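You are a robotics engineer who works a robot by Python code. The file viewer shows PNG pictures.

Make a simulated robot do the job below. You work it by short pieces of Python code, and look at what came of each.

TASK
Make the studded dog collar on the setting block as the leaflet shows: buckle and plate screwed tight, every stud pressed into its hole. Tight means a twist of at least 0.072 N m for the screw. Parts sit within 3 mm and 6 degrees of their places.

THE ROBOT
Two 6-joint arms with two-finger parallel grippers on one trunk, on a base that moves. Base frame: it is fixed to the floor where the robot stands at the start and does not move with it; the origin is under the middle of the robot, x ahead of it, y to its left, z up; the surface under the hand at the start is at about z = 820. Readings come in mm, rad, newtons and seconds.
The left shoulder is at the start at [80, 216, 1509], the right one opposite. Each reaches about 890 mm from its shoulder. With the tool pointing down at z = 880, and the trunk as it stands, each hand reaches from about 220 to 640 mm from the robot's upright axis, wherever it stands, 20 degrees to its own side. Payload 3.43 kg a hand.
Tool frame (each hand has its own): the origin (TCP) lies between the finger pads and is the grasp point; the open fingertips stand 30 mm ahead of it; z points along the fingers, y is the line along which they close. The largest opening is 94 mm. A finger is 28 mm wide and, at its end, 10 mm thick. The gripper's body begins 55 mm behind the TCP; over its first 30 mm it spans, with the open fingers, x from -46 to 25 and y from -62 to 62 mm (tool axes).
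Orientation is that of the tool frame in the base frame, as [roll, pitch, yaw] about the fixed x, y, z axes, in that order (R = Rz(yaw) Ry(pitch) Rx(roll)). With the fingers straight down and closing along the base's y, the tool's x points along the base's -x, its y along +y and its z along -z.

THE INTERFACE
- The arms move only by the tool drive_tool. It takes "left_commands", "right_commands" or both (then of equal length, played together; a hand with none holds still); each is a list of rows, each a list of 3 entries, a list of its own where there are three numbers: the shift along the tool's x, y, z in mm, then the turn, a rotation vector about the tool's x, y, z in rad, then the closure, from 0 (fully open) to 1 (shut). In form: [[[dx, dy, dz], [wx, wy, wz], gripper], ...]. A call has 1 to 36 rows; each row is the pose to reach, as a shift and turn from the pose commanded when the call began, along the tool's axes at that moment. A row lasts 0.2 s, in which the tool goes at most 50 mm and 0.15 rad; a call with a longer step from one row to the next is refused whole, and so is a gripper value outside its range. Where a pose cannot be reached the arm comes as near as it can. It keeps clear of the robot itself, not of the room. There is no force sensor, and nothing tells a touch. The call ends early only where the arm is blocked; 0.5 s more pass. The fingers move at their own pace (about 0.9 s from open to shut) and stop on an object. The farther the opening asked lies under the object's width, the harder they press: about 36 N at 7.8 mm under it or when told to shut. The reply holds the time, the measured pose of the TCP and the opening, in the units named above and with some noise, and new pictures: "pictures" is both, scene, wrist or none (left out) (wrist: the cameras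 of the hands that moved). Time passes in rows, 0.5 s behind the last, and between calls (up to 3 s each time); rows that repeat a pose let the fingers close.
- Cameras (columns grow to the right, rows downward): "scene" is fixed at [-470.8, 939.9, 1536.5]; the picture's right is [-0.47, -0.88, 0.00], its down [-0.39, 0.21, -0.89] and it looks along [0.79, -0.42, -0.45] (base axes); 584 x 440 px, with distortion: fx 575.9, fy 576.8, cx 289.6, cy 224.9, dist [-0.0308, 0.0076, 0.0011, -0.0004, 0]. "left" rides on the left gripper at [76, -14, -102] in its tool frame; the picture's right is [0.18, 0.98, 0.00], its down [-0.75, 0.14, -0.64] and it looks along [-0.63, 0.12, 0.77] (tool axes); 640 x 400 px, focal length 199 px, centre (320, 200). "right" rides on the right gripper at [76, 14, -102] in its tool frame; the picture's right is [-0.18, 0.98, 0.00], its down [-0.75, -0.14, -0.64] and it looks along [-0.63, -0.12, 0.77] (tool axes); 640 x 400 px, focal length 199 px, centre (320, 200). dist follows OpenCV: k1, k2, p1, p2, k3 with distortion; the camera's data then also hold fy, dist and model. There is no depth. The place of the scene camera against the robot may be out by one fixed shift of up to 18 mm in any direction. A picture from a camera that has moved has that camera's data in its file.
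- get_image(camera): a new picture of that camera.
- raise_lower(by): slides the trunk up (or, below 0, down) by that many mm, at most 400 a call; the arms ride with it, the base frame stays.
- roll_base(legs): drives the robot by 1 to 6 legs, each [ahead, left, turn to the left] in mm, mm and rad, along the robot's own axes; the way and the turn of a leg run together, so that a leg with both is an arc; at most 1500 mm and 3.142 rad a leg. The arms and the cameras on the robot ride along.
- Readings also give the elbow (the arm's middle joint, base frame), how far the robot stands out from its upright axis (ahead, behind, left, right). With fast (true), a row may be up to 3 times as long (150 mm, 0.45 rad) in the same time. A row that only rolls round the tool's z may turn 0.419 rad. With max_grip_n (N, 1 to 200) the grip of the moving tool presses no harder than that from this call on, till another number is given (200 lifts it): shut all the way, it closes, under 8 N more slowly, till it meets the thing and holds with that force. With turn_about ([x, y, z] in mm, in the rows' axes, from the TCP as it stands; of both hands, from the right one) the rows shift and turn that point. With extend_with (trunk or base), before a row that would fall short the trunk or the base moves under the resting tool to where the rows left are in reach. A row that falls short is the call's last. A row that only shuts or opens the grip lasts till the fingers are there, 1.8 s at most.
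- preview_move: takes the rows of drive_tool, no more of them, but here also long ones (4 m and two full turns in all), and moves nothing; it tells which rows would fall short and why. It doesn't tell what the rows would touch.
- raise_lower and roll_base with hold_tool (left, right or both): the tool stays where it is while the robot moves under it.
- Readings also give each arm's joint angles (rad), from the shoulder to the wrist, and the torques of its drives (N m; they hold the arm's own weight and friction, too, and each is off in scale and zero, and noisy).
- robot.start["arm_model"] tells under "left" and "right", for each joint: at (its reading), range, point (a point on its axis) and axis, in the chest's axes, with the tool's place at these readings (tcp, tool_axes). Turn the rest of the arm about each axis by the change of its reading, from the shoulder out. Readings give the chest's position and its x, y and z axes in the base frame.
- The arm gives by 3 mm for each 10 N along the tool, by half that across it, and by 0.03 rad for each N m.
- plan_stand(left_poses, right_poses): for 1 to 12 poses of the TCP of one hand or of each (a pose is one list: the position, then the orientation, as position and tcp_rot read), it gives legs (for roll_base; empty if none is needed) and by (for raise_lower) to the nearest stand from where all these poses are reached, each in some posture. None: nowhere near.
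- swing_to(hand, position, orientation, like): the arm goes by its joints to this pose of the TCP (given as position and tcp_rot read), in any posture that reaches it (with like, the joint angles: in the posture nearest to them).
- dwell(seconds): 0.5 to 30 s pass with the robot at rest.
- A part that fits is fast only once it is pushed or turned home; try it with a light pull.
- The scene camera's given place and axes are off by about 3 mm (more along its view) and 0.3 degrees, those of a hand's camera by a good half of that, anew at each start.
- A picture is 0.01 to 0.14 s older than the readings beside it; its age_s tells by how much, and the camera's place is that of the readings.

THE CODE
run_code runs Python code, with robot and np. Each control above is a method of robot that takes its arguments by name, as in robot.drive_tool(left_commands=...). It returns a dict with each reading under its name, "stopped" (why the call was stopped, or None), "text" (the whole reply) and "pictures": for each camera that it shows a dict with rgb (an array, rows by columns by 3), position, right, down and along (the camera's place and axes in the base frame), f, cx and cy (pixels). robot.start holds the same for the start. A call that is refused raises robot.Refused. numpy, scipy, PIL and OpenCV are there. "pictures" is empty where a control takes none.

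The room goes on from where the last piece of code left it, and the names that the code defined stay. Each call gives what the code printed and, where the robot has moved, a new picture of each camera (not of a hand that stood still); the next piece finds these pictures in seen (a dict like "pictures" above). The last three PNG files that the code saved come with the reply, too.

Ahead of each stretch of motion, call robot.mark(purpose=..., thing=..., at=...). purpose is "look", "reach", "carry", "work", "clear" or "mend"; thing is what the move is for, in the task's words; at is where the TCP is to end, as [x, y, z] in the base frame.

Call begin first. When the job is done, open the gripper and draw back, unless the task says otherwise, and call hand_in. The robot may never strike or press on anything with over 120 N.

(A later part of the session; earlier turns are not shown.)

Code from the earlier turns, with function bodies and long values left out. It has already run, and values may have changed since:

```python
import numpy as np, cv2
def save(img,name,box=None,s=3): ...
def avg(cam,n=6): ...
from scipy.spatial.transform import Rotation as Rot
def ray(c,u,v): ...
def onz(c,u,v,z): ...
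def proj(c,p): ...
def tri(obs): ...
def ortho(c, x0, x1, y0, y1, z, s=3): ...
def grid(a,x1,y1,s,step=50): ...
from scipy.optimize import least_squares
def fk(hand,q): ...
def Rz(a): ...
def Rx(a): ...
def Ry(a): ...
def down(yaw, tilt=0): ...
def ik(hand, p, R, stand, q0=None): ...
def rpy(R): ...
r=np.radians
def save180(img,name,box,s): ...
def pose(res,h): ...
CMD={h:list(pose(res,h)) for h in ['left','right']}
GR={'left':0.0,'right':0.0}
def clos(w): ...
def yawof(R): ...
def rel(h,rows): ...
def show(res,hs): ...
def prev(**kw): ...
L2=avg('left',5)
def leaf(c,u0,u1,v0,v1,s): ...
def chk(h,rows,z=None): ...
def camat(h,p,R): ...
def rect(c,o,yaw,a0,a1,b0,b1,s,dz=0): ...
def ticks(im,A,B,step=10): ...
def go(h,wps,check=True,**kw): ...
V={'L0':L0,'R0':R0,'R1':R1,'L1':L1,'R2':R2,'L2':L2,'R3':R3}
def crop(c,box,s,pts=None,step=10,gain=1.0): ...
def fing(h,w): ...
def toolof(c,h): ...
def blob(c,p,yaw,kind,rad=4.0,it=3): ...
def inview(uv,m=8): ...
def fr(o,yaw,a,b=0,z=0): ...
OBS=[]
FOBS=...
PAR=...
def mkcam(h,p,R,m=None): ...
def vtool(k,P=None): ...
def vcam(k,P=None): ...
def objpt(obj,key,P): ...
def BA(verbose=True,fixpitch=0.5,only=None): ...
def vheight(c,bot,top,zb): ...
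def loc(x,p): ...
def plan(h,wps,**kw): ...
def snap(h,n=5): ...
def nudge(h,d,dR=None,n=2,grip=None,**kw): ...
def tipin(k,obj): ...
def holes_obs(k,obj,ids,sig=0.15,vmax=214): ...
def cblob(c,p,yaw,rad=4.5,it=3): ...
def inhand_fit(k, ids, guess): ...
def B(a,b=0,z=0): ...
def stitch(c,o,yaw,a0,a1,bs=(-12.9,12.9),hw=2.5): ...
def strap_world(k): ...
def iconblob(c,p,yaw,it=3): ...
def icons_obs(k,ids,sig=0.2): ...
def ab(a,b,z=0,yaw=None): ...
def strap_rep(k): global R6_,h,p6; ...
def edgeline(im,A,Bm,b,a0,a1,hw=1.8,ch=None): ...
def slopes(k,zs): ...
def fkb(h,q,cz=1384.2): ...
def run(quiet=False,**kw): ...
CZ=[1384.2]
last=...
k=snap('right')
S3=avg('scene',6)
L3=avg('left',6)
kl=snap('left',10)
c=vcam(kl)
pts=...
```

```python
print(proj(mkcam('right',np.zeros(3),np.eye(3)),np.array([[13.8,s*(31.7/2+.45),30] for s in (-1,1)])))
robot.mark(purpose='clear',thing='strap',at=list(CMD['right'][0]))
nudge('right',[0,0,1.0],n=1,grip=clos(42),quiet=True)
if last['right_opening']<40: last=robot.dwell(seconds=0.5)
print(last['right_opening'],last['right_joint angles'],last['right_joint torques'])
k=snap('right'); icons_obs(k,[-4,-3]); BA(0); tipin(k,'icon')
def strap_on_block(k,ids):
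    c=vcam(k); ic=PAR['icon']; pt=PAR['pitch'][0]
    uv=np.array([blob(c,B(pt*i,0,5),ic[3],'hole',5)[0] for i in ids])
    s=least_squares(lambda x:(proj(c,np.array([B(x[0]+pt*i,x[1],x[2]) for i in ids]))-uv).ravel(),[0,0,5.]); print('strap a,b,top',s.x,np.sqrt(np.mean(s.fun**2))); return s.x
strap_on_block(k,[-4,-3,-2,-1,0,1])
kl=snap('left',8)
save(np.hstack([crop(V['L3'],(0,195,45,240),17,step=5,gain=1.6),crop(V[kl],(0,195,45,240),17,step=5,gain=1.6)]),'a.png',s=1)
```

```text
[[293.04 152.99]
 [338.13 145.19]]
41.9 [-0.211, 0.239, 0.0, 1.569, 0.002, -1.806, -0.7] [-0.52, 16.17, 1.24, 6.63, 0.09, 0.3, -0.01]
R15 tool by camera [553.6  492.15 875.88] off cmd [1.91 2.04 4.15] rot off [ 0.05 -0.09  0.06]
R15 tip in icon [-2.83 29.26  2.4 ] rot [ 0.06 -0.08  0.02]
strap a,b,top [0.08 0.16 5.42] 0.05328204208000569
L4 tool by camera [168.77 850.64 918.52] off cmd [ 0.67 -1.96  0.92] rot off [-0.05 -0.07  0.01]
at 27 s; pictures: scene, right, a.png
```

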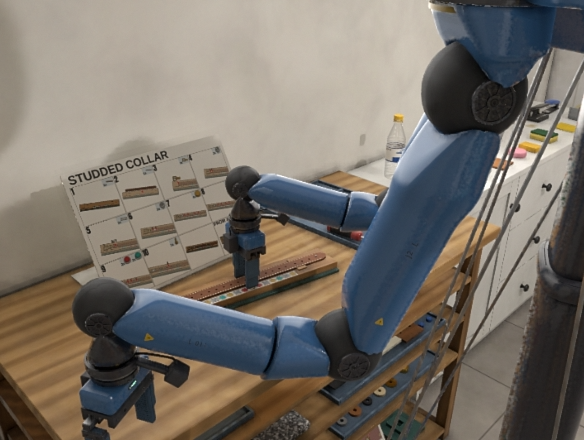

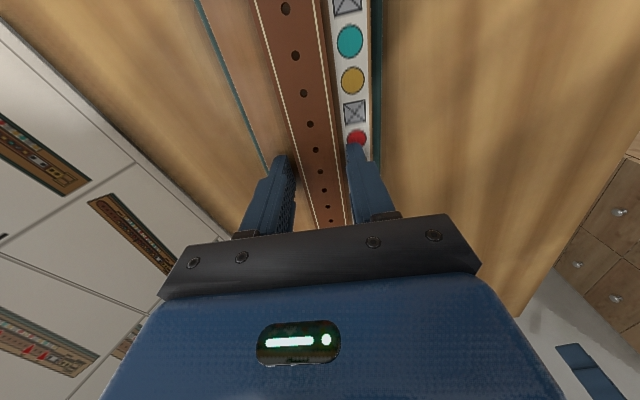

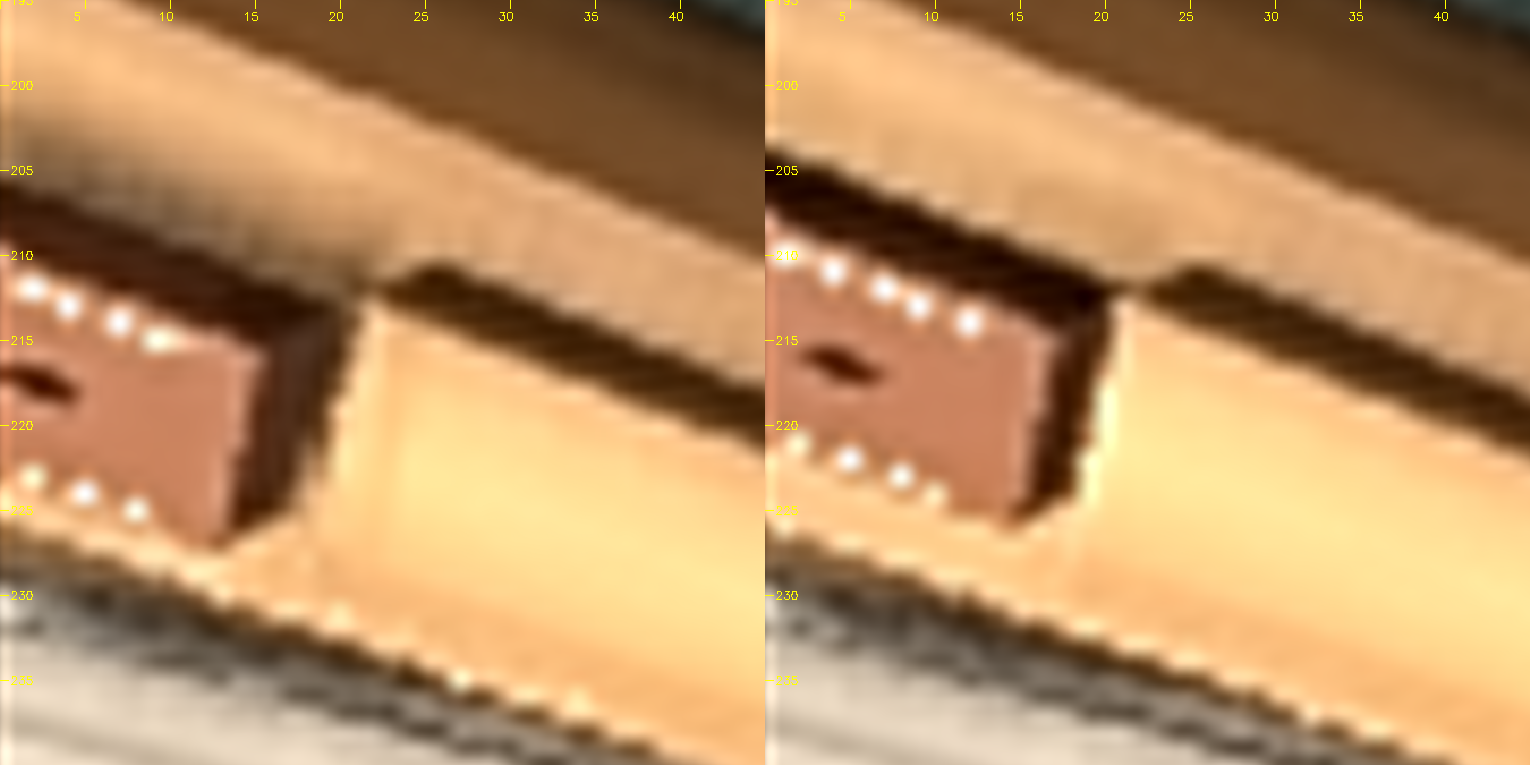

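```python
PAR['fing']=np.array([13.8,0.45,29.5]); CONTACT=[('R14','icon',0.0),('R15','icon',0.0)]
def BA(verbose=True,only=None,views=None):
    allv=sorted({o[0] for o in OBS})
    for k in allv: PAR.setdefault('v_'+k,np.zeros(6))
    for o in OBS:
        if o[1]=='pt' and 'p_'+o[2] not in PAR:
            PAR['p_'+o[2]]=tri([(vcam(x[0]),*x[3]) for x in OBS if x[1]=='pt' and x[2]==o[2]])[0]
    obs=[o for o in OBS if views is None or o[0] in views]; vs=sorted({o[0] for o in obs})
    keys=list(PAR) if only is None else only; sz=np.cumsum([0]+[len(PAR[k]) for k in keys])
    byv={k:[o for o in obs if o[0]==k] for k in vs}
    def unp(x): return {**PAR,**{k:x[sz[i]:sz[i+1]] for i,k in enumerate(keys)}}
    def f(x,split=False):
        P=unp(x); e={}
        for k in vs:
            o=byv[k]; e[k]=(proj(vcam(k,P),np.array([objpt(a[1],a[2],P) for a in o]))-np.array([a[3] for a in o]))/np.array([a[4] for a in o])[:,None]
        fc={h:mkcam(h,np.zeros(3),np.eye(3),P['m_'+h]) for h in ['left','right']}
        ef=[(proj(fc[h],[sx*P['fing'][0],sy*(w/2+P['fing'][1]),P['fing'][2]])-uv)/0.5 for h,w,sy,sx,uv in FOBS] if only is None else [np.zeros(2)]
        pr=[P['m_'+h]/np.r_[[1.7]*3,[.004]*3] for h in ['left','right']]+[P['v_'+k]/np.r_[[.7]*3,[.0012]*3] for k in vs]+[(P['pitch']-18)/0.5,(P['fing']-[14,0,30])/[0.7,0.7,1.5]]
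        for k,obj,dz in CONTACT:
            if k in vs: p,R=vtool(k,P); pr.append(np.array([((p+30*R[:,2])[2]-P[obj][2]-dz)/0.25]))
        if split: return e,ef
        return np.concatenate([e[k].ravel() for k in vs]+ef+pr)
    s=least_squares(f,np.concatenate([PAR[k] for k in keys]),x_scale='jac',loss='soft_l1',f_scale=2.0,ftol=1e-5)
    PAR.update(unp(s.x)); sd=np.sqrt(np.diag(np.linalg.pinv(s.jac.T@s.jac))); SD={k:sd[sz[i]:sz[i+1]] for i,k in enumerate(keys)}
    if verbose:
        for k in keys:
            m=np.ones(len(PAR[k]))
            if k[:2] in('m_','v_'): m[3:]=57.3
            elif len(m)==4: m[3]=57.3
            if k[:2]!='v_' or verbose>1: print(k,PAR[k]*m,'+-',SD[k]*m)
        e,ef=f(s.x,True)
        print({k:round(float(np.sqrt(np.mean(np.sum(e[k]**2,1)*np.array([a[4] for a in byv[k]])**2))),2) for k in vs},'fingers %.2f'%(np.sqrt(np.mean(np.square(ef)))*.5))
# tray points seen in several views
def addpt(name,obs,sig=0.4):
    for k,u,v in obs: OBS.append((k,'pt',name,np.array([u,v],float),sig))
BA(1)
ot=np.array([850,195,826.])
ims=[ticks(*rect(vcam(k),ot,r(18),-45,75,-50,70,5)[:3]) for k in ['R1','R4','R7','R0','R5','R3']]
save(np.vstack([np.hstack(ims[:3]),np.hstack(ims[3:])]),'a.png',s=0.9)
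```

```text
m_right [-0.85  0.47 -0.4  -0.04 -0.06 -0.18] +- [0.44 0.33 0.53 0.1  0.08 0.1 ]
m_left [ 1.94 -0.44 -2.84  0.06  0.07  0.18] +- [0.53 0.38 0.77 0.1  0.13 0.08]
icon [523.21 492.73 845.22  95.17] +- [0.3  0.41 0.47 0.1 ]
hole [790.61 -16.75 843.73  19.79] +- [0.55 0.41 0.65 0.11]
pitch [17.89] +- [0.04]
fing [13.83  0.47 28.24] +- [0.13 0.21 0.79]
{'L0': 0.18, 'R0': 0.16, 'R1': 0.18, 'R10': 0.06, 'R11': 0.07, 'R12': 0.06, 'R13': 0.14, 'R14': 0.09, 'R15': 0.09, 'R2': 0.11, 'R3': 0.05, 'R4': 0.08, 'R5': 0.07, 'R6': 0.12, 'R8': 0.09, 'R9': 0.07} fingers 0.26
at 27 s; pictures: a.png
```

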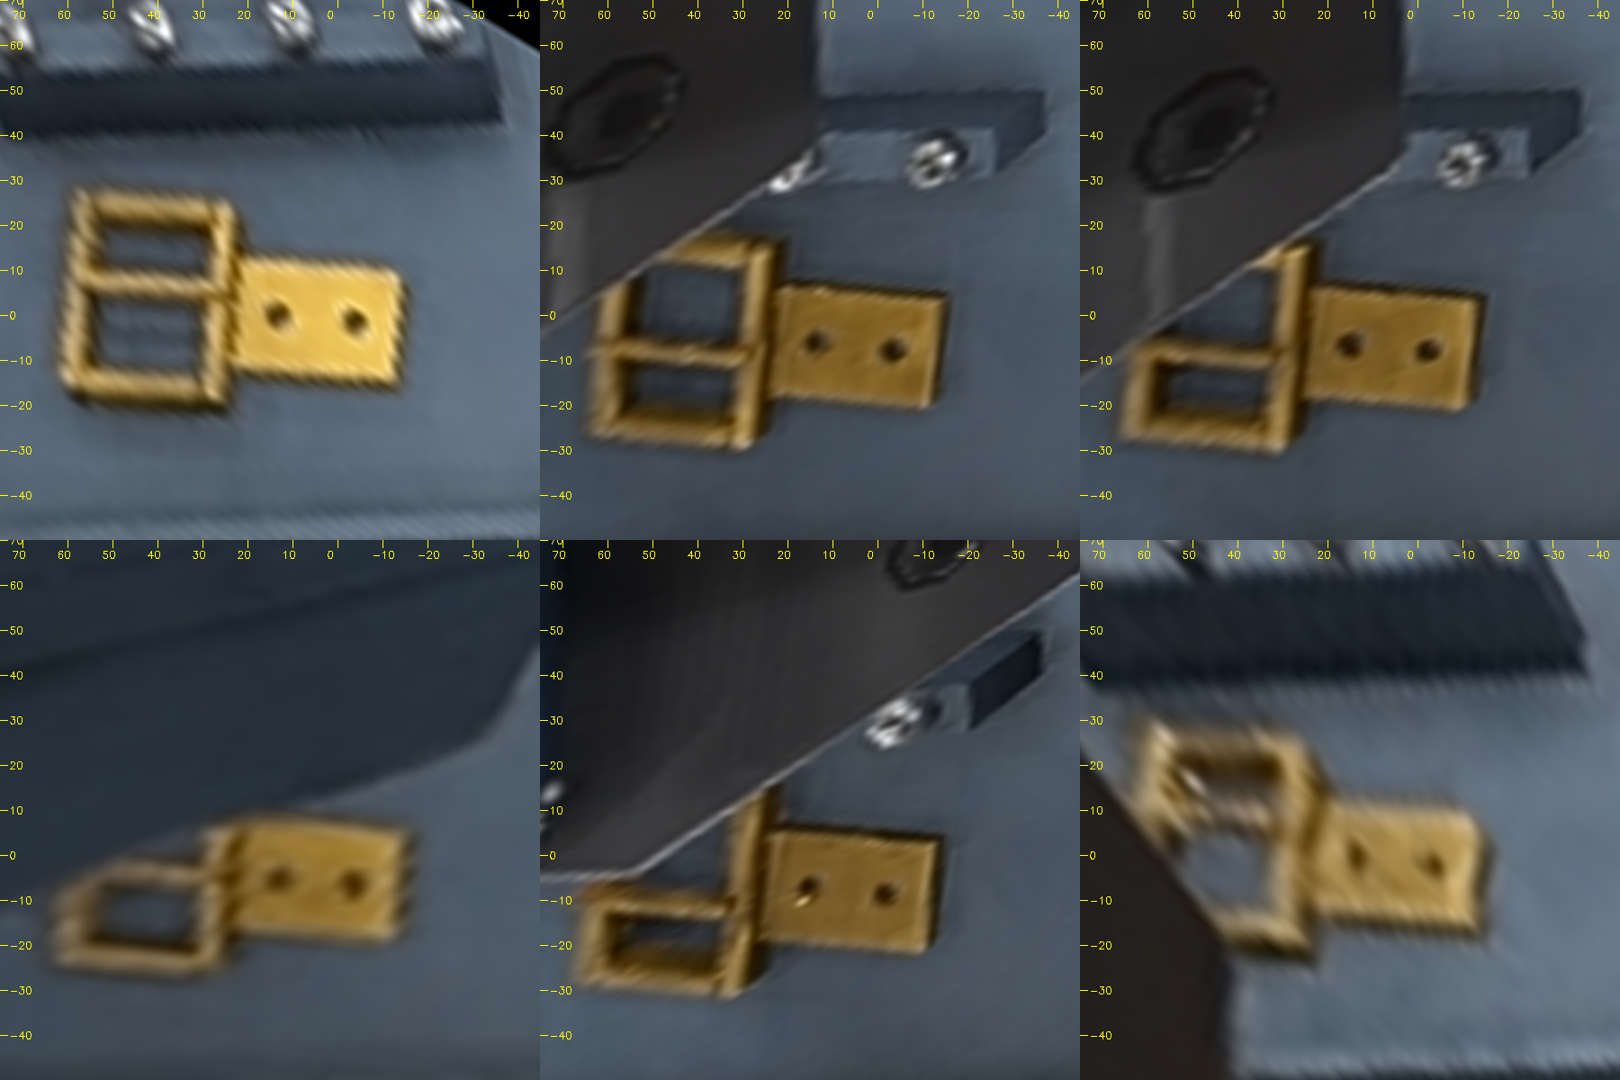

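```python
def rp(k,o,yaw,a,b): return (k,*proj(vcam(k),fr(o,yaw,a,b)))
y18=r(18)
g={'R1':((13,0),(-4,-1.5)),'R4':((13.3,-6),(-3.5,-7.8)),'R7':((14.8,-6.4),(-2.6,-7.9)),'R0':((13,-5.5),(-3.7,-6.6)),'R5':((15,-7),(-1.7,-8.7))}
for k,(h1,h2) in g.items():
    for n,hh in (('bk1',h1),('bk2',h2)):
        uv,p=blob(vcam(k),fr(ot,y18,*hh),y18,'hole',4.5); OBS.append((k,'pt',n,uv,0.35))
addpt('bkA',[rp('R1',ot,y18,59,-15.5),rp('R4',ot,y18,61,-25.3),rp('R7',ot,y18,63,-26.2),rp('R5',ot,y18,64,-27.5)],0.6)
addpt('bkB',[rp('R1',ot,y18,27,-18),rp('R4',ot,y18,30,-27.3),rp('R7',ot,y18,31,-28),rp('R5',ot,y18,32.5,-29.3)],0.6)
addpt('bkC',[rp('R1',ot,y18,25,23.5),rp('R4',ot,y18,26,14),rp('R7',ot,y18,26.3,13.5)],0.6)
addpt('bkP',[rp('R1',ot,y18,40,6.7),rp('R4',ot,y18,45,-8.3),rp('R7',ot,y18,46,-8.8)],1.0)
addpt('sc1',[rp('R1',ot,y18,-22,66),rp('R4',ot,y18,-12.5,34),rp('R7',ot,y18,-10.3,33.5),rp('R5',ot,y18,-4,28.7)],0.5)
for k,uvs in {'R4':[(398.5,171.4),(397.2,191.9)],'R7':[(395,179.4),(393.6,199)],'R5':[(406.8,209.2)],'R3':[]}.items():
    for n,uv in zip(['pl2','pl1'],uvs):
        uv,p=blob(vcam(k),onz(vcam(k),*uv,835),y18,'hole',4.5); OBS.append((k,'pt',n,uv,0.25))
BA(1)
for n in ['bk1','bk2','bkA','bkB','bkC','bkP','sc1']: print(n,loc(np.r_[ot,y18],PAR['p_'+n]))
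```

```text
m_right [-0.9   0.38 -0.43 -0.07 -0.06 -0.17] +- [0.43 0.29 0.53 0.08 0.08 0.08]
m_left [ 1.93 -0.43 -2.91  0.06  0.07  0.18] +- [0.52 0.38 0.77 0.1  0.13 0.08]
icon [523.19 492.82 845.21  95.16] +- [0.3  0.38 0.47 0.09]
hole [790.75 -16.77 843.83  19.78] +- [0.5  0.38 0.62 0.09]
pitch [17.89] +- [0.04]
fing [13.82  0.45 28.13] +- [0.13 0.21 0.77]
p_bk1 [859.84 202.33 828.85] +- [0.65 0.89 0.8 ]
p_bk2 [843.21 198.47 829.03] +- [0.62 0.88 0.79]
p_bkA [896.6  232.4  830.72] +- [0.85 1.08 0.9 ]
p_bkB [866.75 224.59 830.69] +- [0.77 1.04 0.88]
p_bkC [875.9  185.42 830.3 ] +- [0.87 1.01 0.97]
p_bkP [883.96 207.84 833.38] +- [1.17 1.27 1.22]
p_sc1 [837.86 143.12 842.84] +- [0.7  0.87 0.85]
p_pl2 [817.15  69.45 837.17] +- [1.05 0.99 1.54]
p_pl1 [842.51  78.08 838.49] +- [6.88 5.89 9.69]
{'L0': 0.18, 'R0': 0.18, 'R1': 0.27, 'R10': 0.06, 'R11': 0.08, 'R12': 0.06, 'R13': 0.13, 'R14': 0.09, 'R15': 0.09, 'R2': 0.1, 'R3': 0.05, 'R4': 0.15, 'R5': 0.15, 'R6': 0.12, 'R7': 0.19, 'R8': 0.08, 'R9': 0.07} fingers 0.26
bk1 [11.62 -3.93  2.85]
bk2 [-5.38 -5.39  3.03]
bkA [ 55.88 -21.17   4.72]
bkB [ 25.08 -22.96   4.69]
bkC [21.67 17.11  4.3 ]
bkP [36.27 -1.72  7.38]
sc1 [-27.58  45.59  16.84]
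at 27 s; pictures: none, as the robot has not moved
```

```python
def fknow(h): return fkb(h,np.array(last[h+'_joint angles']),CZ[0])
bkc=fr(ot,y18,38.8,-2.0); ybk=r(13.1); print(bkc)
robot.mark(purpose='reach',thing='buckle',at=[bkc[0],bkc[1],857])
p0=CMD['right'][0]
go('right',[(p0+[0,0,33],None,None),((630,300,910),down(r(55)),clos(52)),((770,205,908),down(r(20)),None),((bkc[0],bkc[1],884),down(ybk),None)],blend=35,v=220,w=0.7)
k=snap('right')
save(crop(V[k],(160,0,480,240),4.5),'a.png',s=1)
save(ticks(*rect(vcam(k),[bkc[0],bkc[1],829],ybk,-80,40,-50,70,9)[:3]),'b.png',s=1)
```

```text
[886.28 208.89 826.  ]
right fk [884.99 210.49 885.22] -cmd [-1.29  1.6   1.22] read-fk [-1.19 -0.79  0.18] rot [ 0.51  0.12 -0.09] dq [ 0.2 -5.8  0.  14.7  9.2 -9.7  0.8] open 51.4 tq [-0.74, 27.14, 1.56, 6.96, -0.16, 0.27, 0.01] cz 1384.2 t 30.8
R16 tool by camera [883.94 209.89 885.45] off cmd [-2.35  1.    1.45] rot off [ 0.43  0.21 -0.12]
at 31 s; pictures: scene, right, a.png, b.png
```

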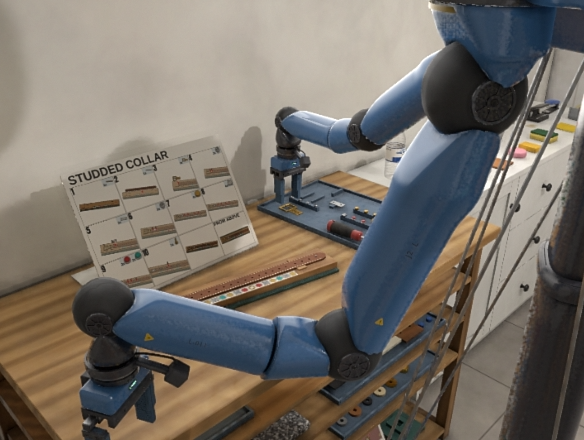

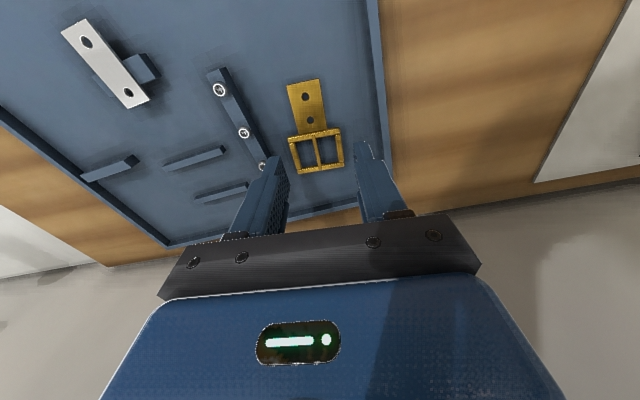

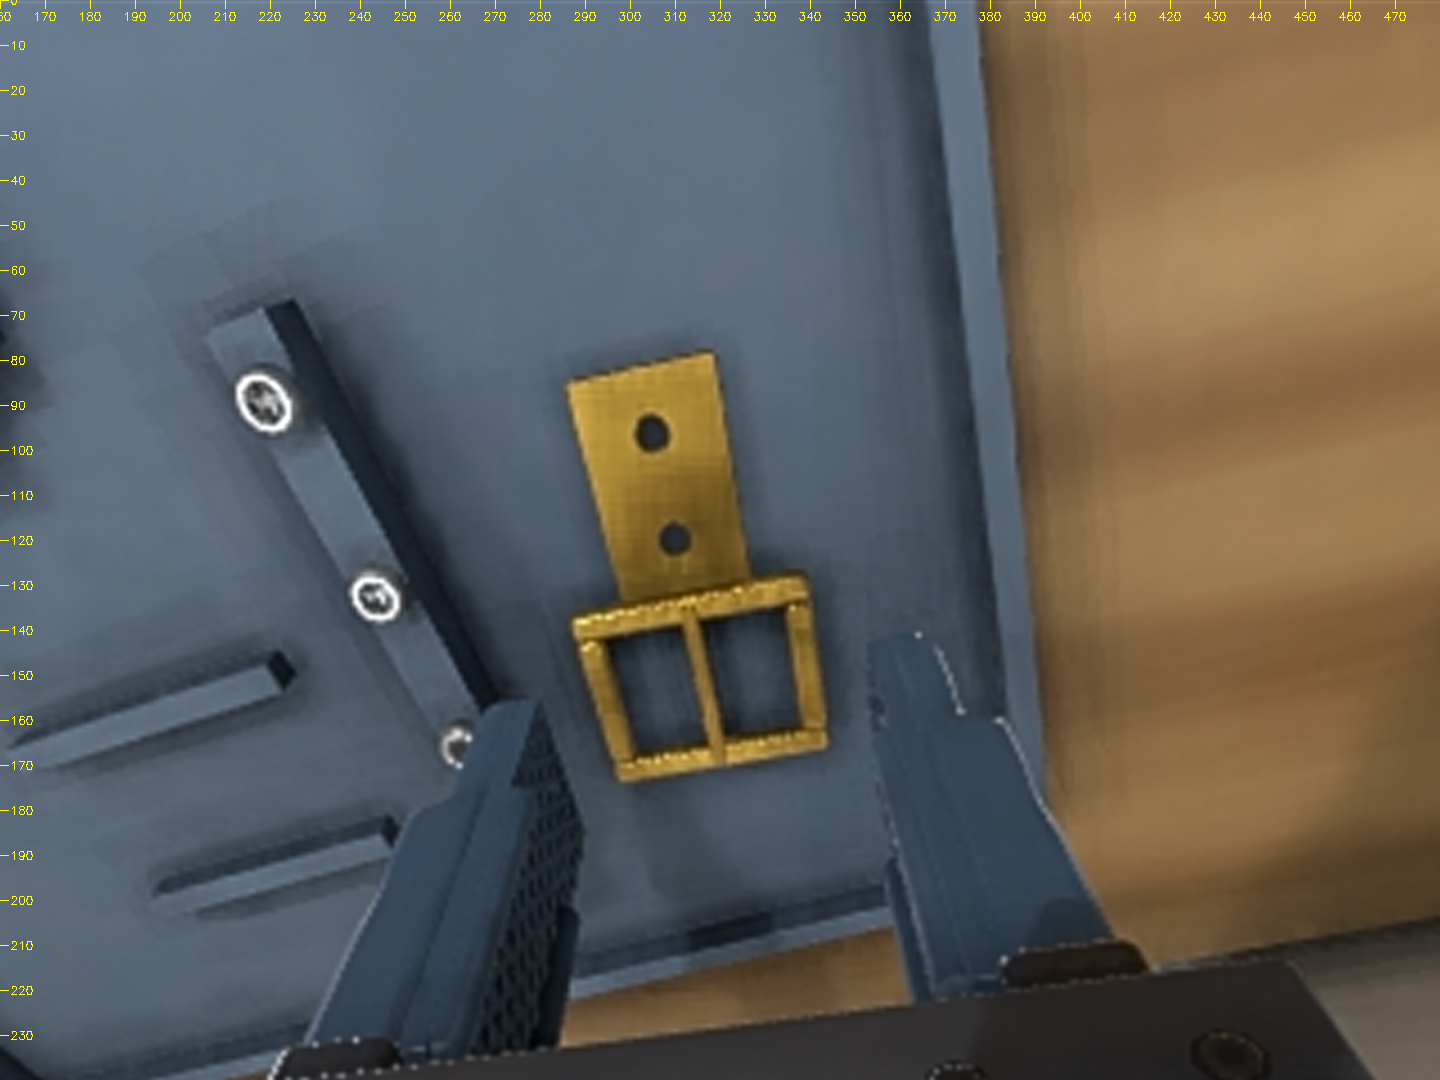

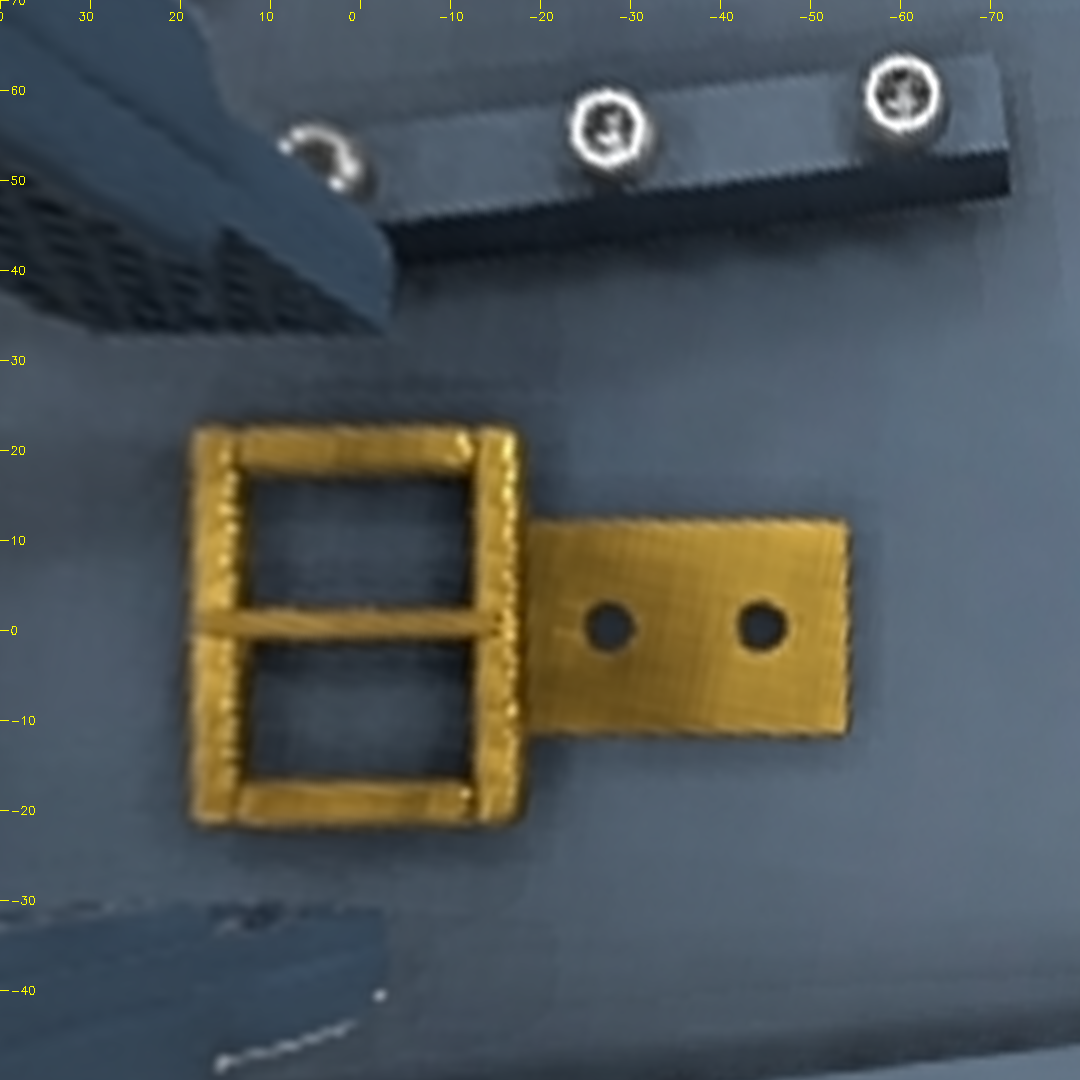

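```python
def ptobs(k,n,rad=4.5,sig=0.2,kind='hole',yaw=0.3):
    uv,p=blob(vcam(k),PAR['p_'+n],yaw,kind,rad); OBS.append((k,'pt',n,uv,sig)); return uv
k='R16'; ob=np.array([bkc[0],bkc[1],829])
ptobs(k,'bk1',5); ptobs(k,'bk2',5)
for n,uv in [('pl2',(86,42)),('pl1',(129,93))]:
    uv,p=blob(vcam(k),onz(vcam(k),*uv,837),y18,'hole',5); OBS.append((k,'pt',n,uv,0.3))
addpt('sc1',[rp(k,ob,ybk,-60.2,59.3)],0.3)
addpt('sc2',[rp(k,ob,ybk,-27.4,55.5),rp('R1',ot,y18,10,65.5)],0.5)
addpt('rk',[rp(k,ob,ybk,-72.2,48.2),rp('R1',ot,y18,-36.7,42.8),rp('R3',ot,y18,-37.8,41.5)],0.5)
addpt('rkt',[rp(k,ob,ybk,-71.8,53.6),rp('R1',ot,y18,-33,56.5),rp('R4',ot,y18,-25.5,30.5)],0.6)
BA(1); 
o=PAR['p_bk1']; d=o-PAR['p_bk2']; print(np.linalg.norm(d),np.degrees(np.arctan2(d[1],d[0])))
```

```text
m_right [-0.87  0.39 -0.42 -0.06 -0.07 -0.19] +- [0.42 0.25 0.53 0.07 0.08 0.07]
m_left [ 1.93 -0.44 -2.93  0.06  0.08  0.18] +- [0.51 0.37 0.76 0.1  0.13 0.08]
icon [523.21 492.81 845.22  95.19] +- [0.3  0.37 0.46 0.07]
hole [790.74 -16.82 843.76  19.8 ] +- [0.48 0.35 0.61 0.08]
pitch [17.9] +- [0.04]
fing [13.83  0.46 28.16] +- [0.13 0.2  0.76]
p_bk1 [859.66 202.3  828.7 ] +- [0.53 0.54 0.73]
p_bk2 [842.99 198.43 828.87] +- [0.5  0.53 0.72]
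p_bkA [896.54 232.47 830.55] +- [0.78 0.82 0.86]
p_bkB [866.69 224.65 830.52] +- [0.71 0.78 0.84]
p_bkC [875.87 185.49 830.13] +- [0.79 0.76 0.91]
p_bkP [883.92 207.91 833.21] +- [1.12 1.07 1.19]
p_sc1 [838.14 143.33 842.6 ] +- [0.51 0.51 0.72]
p_pl2 [817.25  69.54 836.89] +- [0.51 0.45 0.72]
p_pl1 [843.6   79.01 836.85] +- [0.53 0.47 0.74]
p_sc2 [866.21 153.91 843.7 ] +- [0.87 0.91 1.57]
p_rk [827.03 144.71 827.03] +- [0.58 0.79 1.25]
p_rkt [827.04 144.82 839.46] +- [0.55 0.59 0.89]
{'L0': 0.19, 'R0': 0.18, 'R1': 0.3, 'R10': 0.06, 'R11': 0.08, 'R12': 0.06, 'R13': 0.13, 'R14': 0.09, 'R15': 0.09, 'R16': 0.11, 'R2': 0.1, 'R3': 0.14, 'R4': 0.15, 'R5': 0.16, 'R6': 0.12, 'R7': 0.19, 'R8': 0.08, 'R9': 0.07} fingers 0.26
17.106462167676156 13.061407567495962
at 31 s; pictures: none, as the robot has not moved
```

```python
def tip(k): p,R=vtool(k); return p+30*R[:,2]
def quick(k,extra=()):
    BA(0,only=['v_'+k]+list(extra),views=[k]) if not extra else BA(0,only=['v_'+k]+list(extra))
def movetip(h,k,tgt,Rt=None,n=None,**kw):
    """shift the hand so that its fingertips' middle, as measured in view k, comes to tgt"""
    p,R=vtool(k); Rt=R if Rt is None else Rt
    d=(np.array(tgt)-30*Rt[:,2])-p; rv=Rot.from_matrix(Rt@R.T).as_rotvec()
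    if n is None: n=int(np.clip(np.ceil(np.linalg.norm(d)/8),1,6))
    p0,R0_=CMD[h]; s=[(1-np.cos(np.pi*(i+1)/n))/2 for i in range(n)]
    g=kw.pop('grip',GR[h])
    return run(**{h:[(p0+d*x,Rot.from_rotvec(rv*x).as_matrix()@R0_,g) for x in s]},**kw)
ybk=np.arctan2(d[1],d[0]); bkc=fr(PAR['p_bk1'],ybk,27.5); print(bkc)
movetip('right','R16',[bkc[0],bkc[1],828.0],down(ybk))
k=snap('right')
for n in ['bk1','bk2']: ptobs(k,n,5)
ptobs(k,'pl1',5,0.4)
quick(k); print(loc(np.r_[bkc,ybk],tip(k)),tip(k),Rot.from_matrix(vtool(k)[1]@down(ybk).T).as_rotvec()*57.3)
save(crop(V[k],(160,0,480,240),4.5,[x[3] for x in OBS if x[0]==k]),'a.png',s=1)
```

```text
[886.44 208.51 828.7 ]
right fk [887.85 209.41 855.75] -cmd [-1.02  1.98 -0.58] read-fk [ 0.05 -0.41  0.65] rot [ 0.61 -0.19 -0.13] dq [ -0.  -11.5   0.   20.4  10.3  -4.3   0.3] open 51.7 tq [-0.74, 27.83, 1.43, 6.44, 0.11, 0.22, -0.11] cz 1384.3 t 32.0
R17 tool by camera [887.75 209.04 856.6 ] off cmd [-1.12  1.61  0.28] rot off [ 0.63 -0.16 -0.18]
[ 1.05 -0.19 -1.38] [887.42 208.93 827.32] [ 0.19 -0.36 -0.04]
at 32 s; pictures: scene, right, a.png
```

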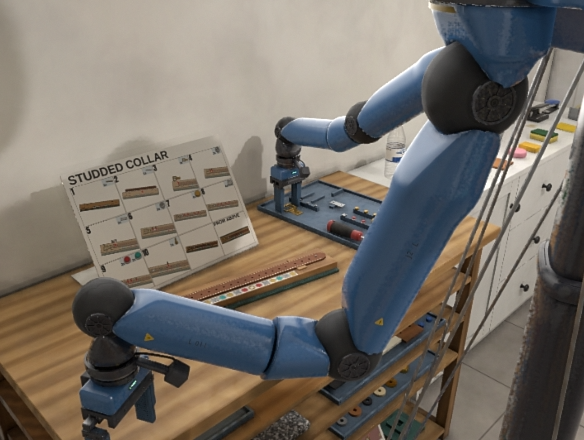

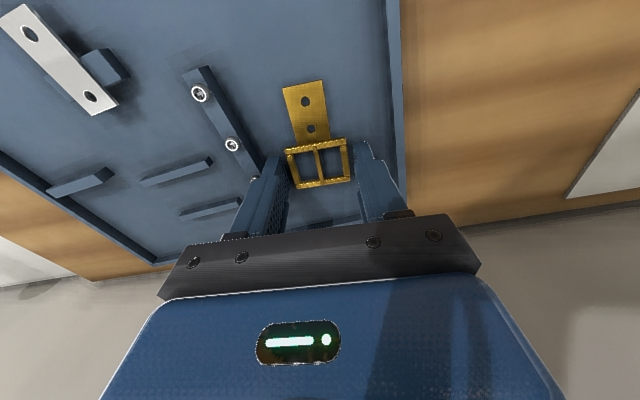

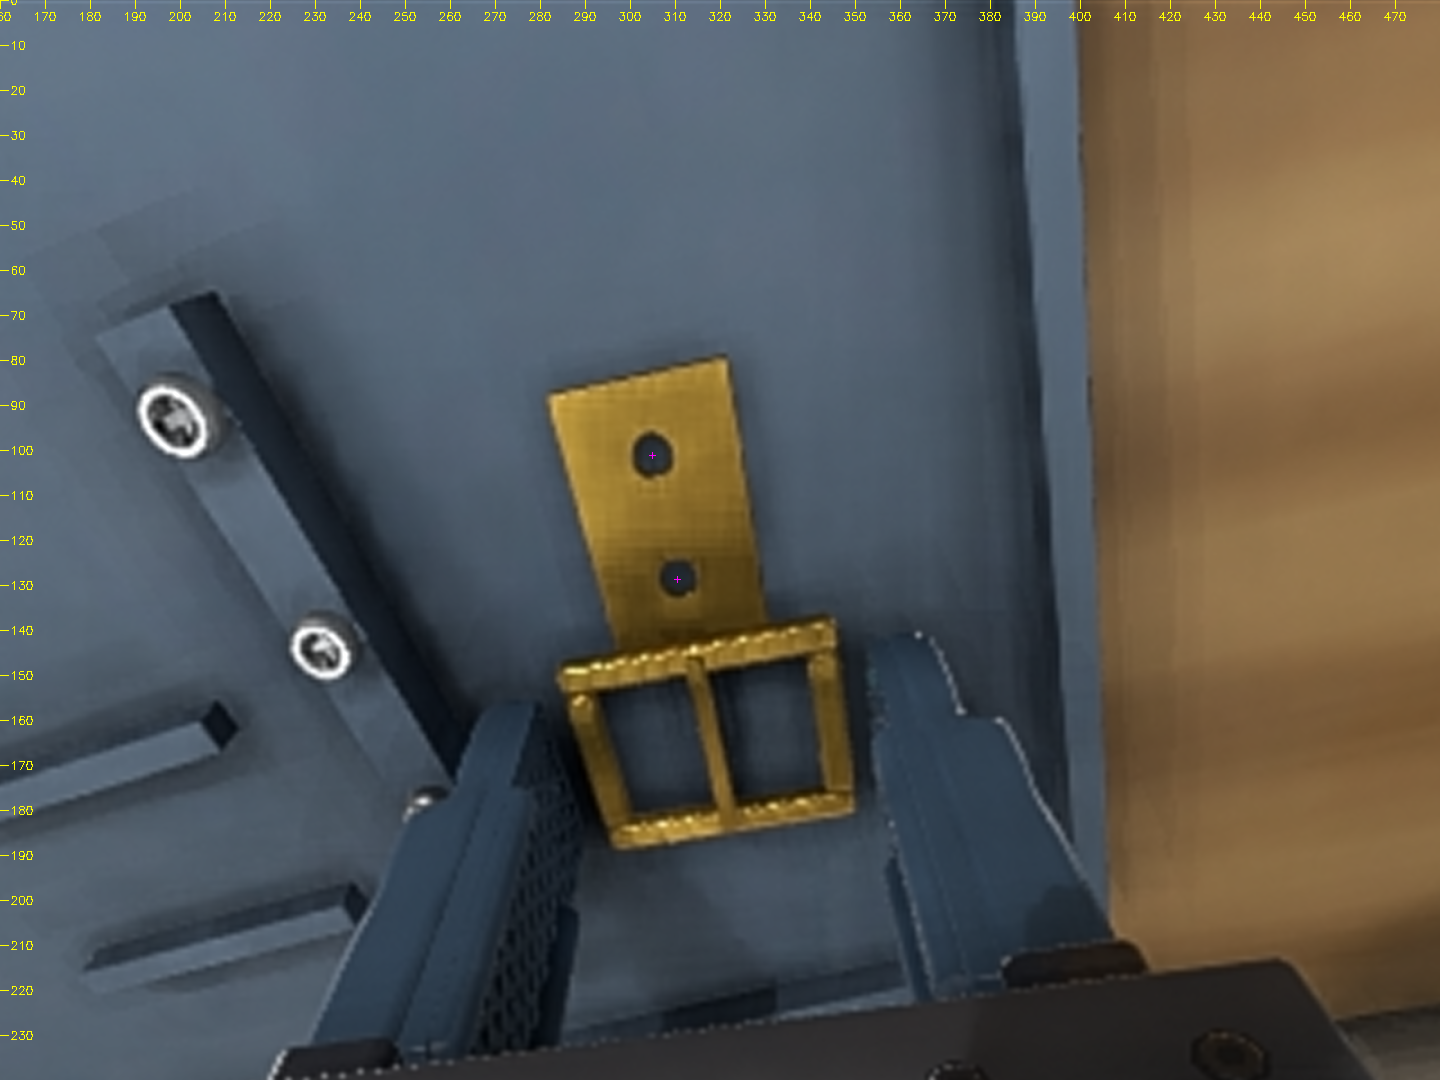

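```python
robot.mark(purpose='carry',thing='buckle',at=list(B(227.5,0,36)))
p0,R0_=CMD['right']
rows=[(p0,R0_,1.0)]; GR['right']=1.0
rows+=plan('right',[(p0+[-6,0,30],None,None)],v=70)
run(right=rows)
k=snap('right')
save(np.hstack([crop(V['R17'],(260,60,380,210),6),crop(V[k],(260,60,380,210),6)]),'a.png',s=1)
yb=PAR['icon'][3]
rows=plan('right',[((800,205,908),down(r(18)),None),((635,295,912),down(r(55)),None),((565,480,912),down(yb),None),(B(227.5,0,50),None,None)],blend=40,v=220,w=0.7)
prev(right=rows)
for z in [1384,1360,1340,1320]: print(z,[(x[0],float(x[1]),float(x[3])) for x in chk('right',rows+[(B(227.5,0,35),down(yb),1)],z)])
```

```text
right fk [881.17 209.46 887.12] -cmd [-1.69  2.02  0.79] read-fk [ 0.73 -0.06 -1.12] rot [ 0.21 -0.18 -0.16] dq [ -2.7 -11.    0.   22.7   3.2  -8.2   5.4] open 43.3 tq [-0.3, 27.26, 1.46, 7.35, -0.11, 0.07, -0.13] cz 1384.2 t 34.0
R18 tool by camera [881.16 209.64 887.78] off cmd [-1.7   2.2   1.46] rot off [ 0.14 -0.17 -0.2 ]
20 rows: right hand would fall short: row 20 (row 20: the arm is stretched; short by 9.0 mm and 0.0 rad; the last pose is in reach with the trunk moved by -50.0 mm; with extend_with the robot looks for a place from which the rows are in reach)
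1384 [(0.0, -1.58, 0.9), (0.0, -1.7, 1.13), (0.0, -1.8, 1.35), (0.0, -1.87, 1.51), (0.0, -1.91, 1.63), (0.0, -1.94, 1.74), (0.0, -1.96, 1.83), (0.0, -1.97, 1.88), (0.0, -1.97, 1.88), (0.0, -1.97, 1.85), (0.0, -1.96, 1.81), (0.0, -1.94, 1.75), (0.0, -1.92, 1.68), (0.0, -1.88, 1.57), (0.0, -1.83, 1.42), (0.0, -1.76, 1.25), (0.0, -1.67, 1.04), (0.0, -1.53, 0.75), (0.9, -1.26, 0.22), (7.1, -1.24, 0.22), (11.8, -1.2, 0.22)]
1360 [(0.0, -1.66, 0.99), (0.0, -1.77, 1.2), (0.0, -1.87, 1.41), (0.0, -1.93, 1.57), (0.0, -1.98, 1.69), (0.2, -2.01, 1.79), (5.0, -2.01, 1.89), (7.2, -2.01, 1.94), (7.3, -2.01, 1.94), (6.2, -2.01, 1.91), (4.4, -2.01, 1.86), (1.7, -2.01, 1.81), (0.0, -1.99, 1.73), (0.0, -1.95, 1.62), (0.0, -1.9, 1.48), (0.0, -1.83, 1.31), (0.0, -1.74, 1.12), (0.0, -1.62, 0.85), (0.0, -1.46, 0.53), (0.1, -1.3, 0.22), (4.4, -1.26, 0.22)]
1340 [(0.0, -1.72, 1.05), (0.0, -1.83, 1.25), (0.0, -1.93, 1.46), (0.0, -1.99, 1.61), (5.4, -2.01, 1.73), (11.8, -2.01, 1.84), (16.4, -2.01, 1.94), (18.5, -2.01, 2.0), (18.6, -2.01, 2.0), (17.5, -2.01, 1.96), (15.8, -2.01, 1.92), (13.2, -2.01, 1.86), (8.8, -2.01, 1.78), (0.9, -2.01, 1.66), (0.0, -1.96, 1.52), (0.0, -1.89, 1.36), (0.0, -1.8, 1.17), (0.0, -1.68, 0.92), (0.0, -1.55, 0.65), (0.0, -1.48, 0.51), (0.0, -1.38, 0.36)]
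1320 [(0.0, -1.78, 1.1), (0.0, -1.88, 1.3), (0.0, -1.98, 1.5), (8.5, -2.01, 1.65), (17.0, -2.01, 1.78), (23.2, -2.01, 1.9), (27.5, -2.01, 1.99), (29.6, -2.01, 2.05), (29.7, -2.01, 2.05), (28.6, -2.01, 2.02), (27.0, -2.01, 1.97), (24.5, -2.01, 1.91), (20.3, -2.01, 1.83), (12.6, -2.01, 1.71), (0.8, -2.01, 1.56), (0.0, -1.94, 1.4), (0.0, -1.86, 1.21), (0.0, -1.74, 0.98), (0.0, -1.63, 0.74), (0.0, -1.57, 0.62), (0.0, -1.5, 0.54)]
at 34 s; pictures: scene, right, a.png
```

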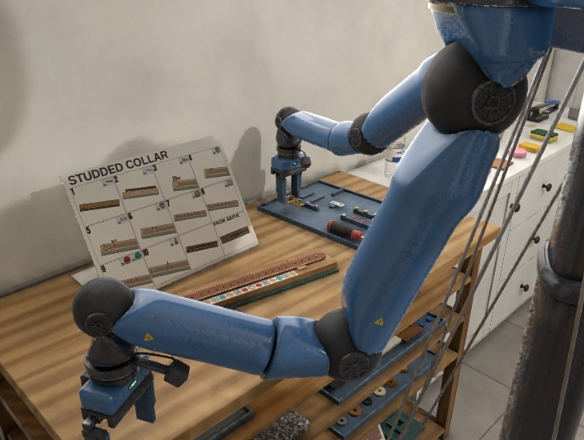

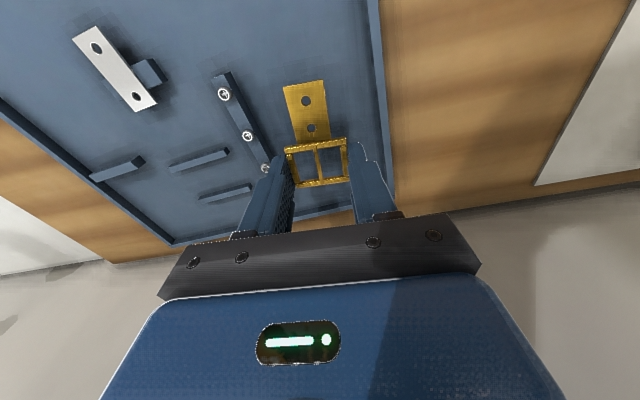

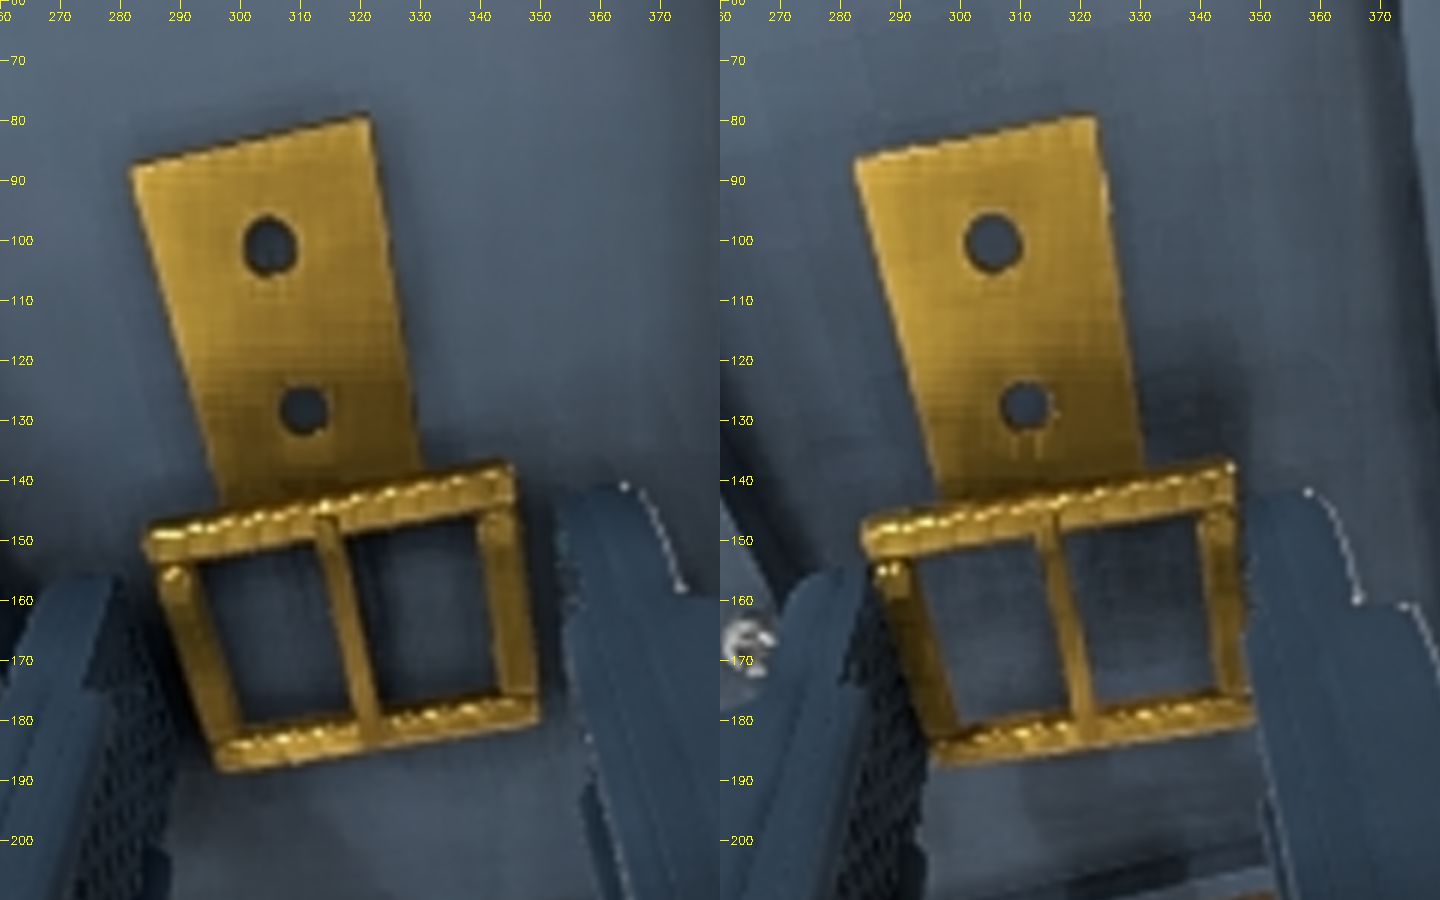

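```python
def trunk(by,**kw):
    global last
    last=robot.raise_lower(by=by,**kw)
    hold=kw.get('hold_tool')
    for h in CMD:
        if hold not in (h,'both'): CMD[h][0]=CMD[h][0]+[0,0,by]
    CZ[0]+=by
    print('chest',last['chest position'],'expected',CZ[0],last['stopped'])
    for h in CMD: print(h,'fk-cmd',fknow(h)[0]-CMD[h][0],'read-cmd',pose(last,h)[0]-CMD[h][0])
go('right',[((800,205,908),down(r(18)),None),((635,295,912),down(r(55)),None),((562,490,920),down(yb),None),(B(226,0,107),None,None)],blend=40,v=220,w=0.7)
trunk(-55)
k=snap('right')
save(crop(V[k],(200,0,440,240),5,gain=1.3),'a.png',s=1)
```

```text
right fk [531.06 722.87 957.47] -cmd [-0.48  2.38  5.25] read-fk [-0.36  1.13 -0.37] rot [ 0.39 -0.16  0.14] dq [ -2.1  -0.9   0.   18.4  -0.1 -10.2  -0.3] open 43.3 tq [-0.78, 29.79, 1.55, 7.54, -0.02, 0.23, -0.05] cz 1384.2 t 38.2
chest [96.3, 236.7, 1327.6] expected 1329.2 None
left fk-cmd [ 0.33 -0.58  1.56] read-cmd [ 1.3 -0.6  0.5]
right fk-cmd [0.02 1.9  5.25] read-cmd [0.36 2.61 4.18]
R19 tool by camera [531.78 722.79 902.82] off cmd [0.24 2.3  5.6 ] rot off [ 0.29 -0.2   0.11]
at 39 s; pictures: scene, right, left, a.png
```

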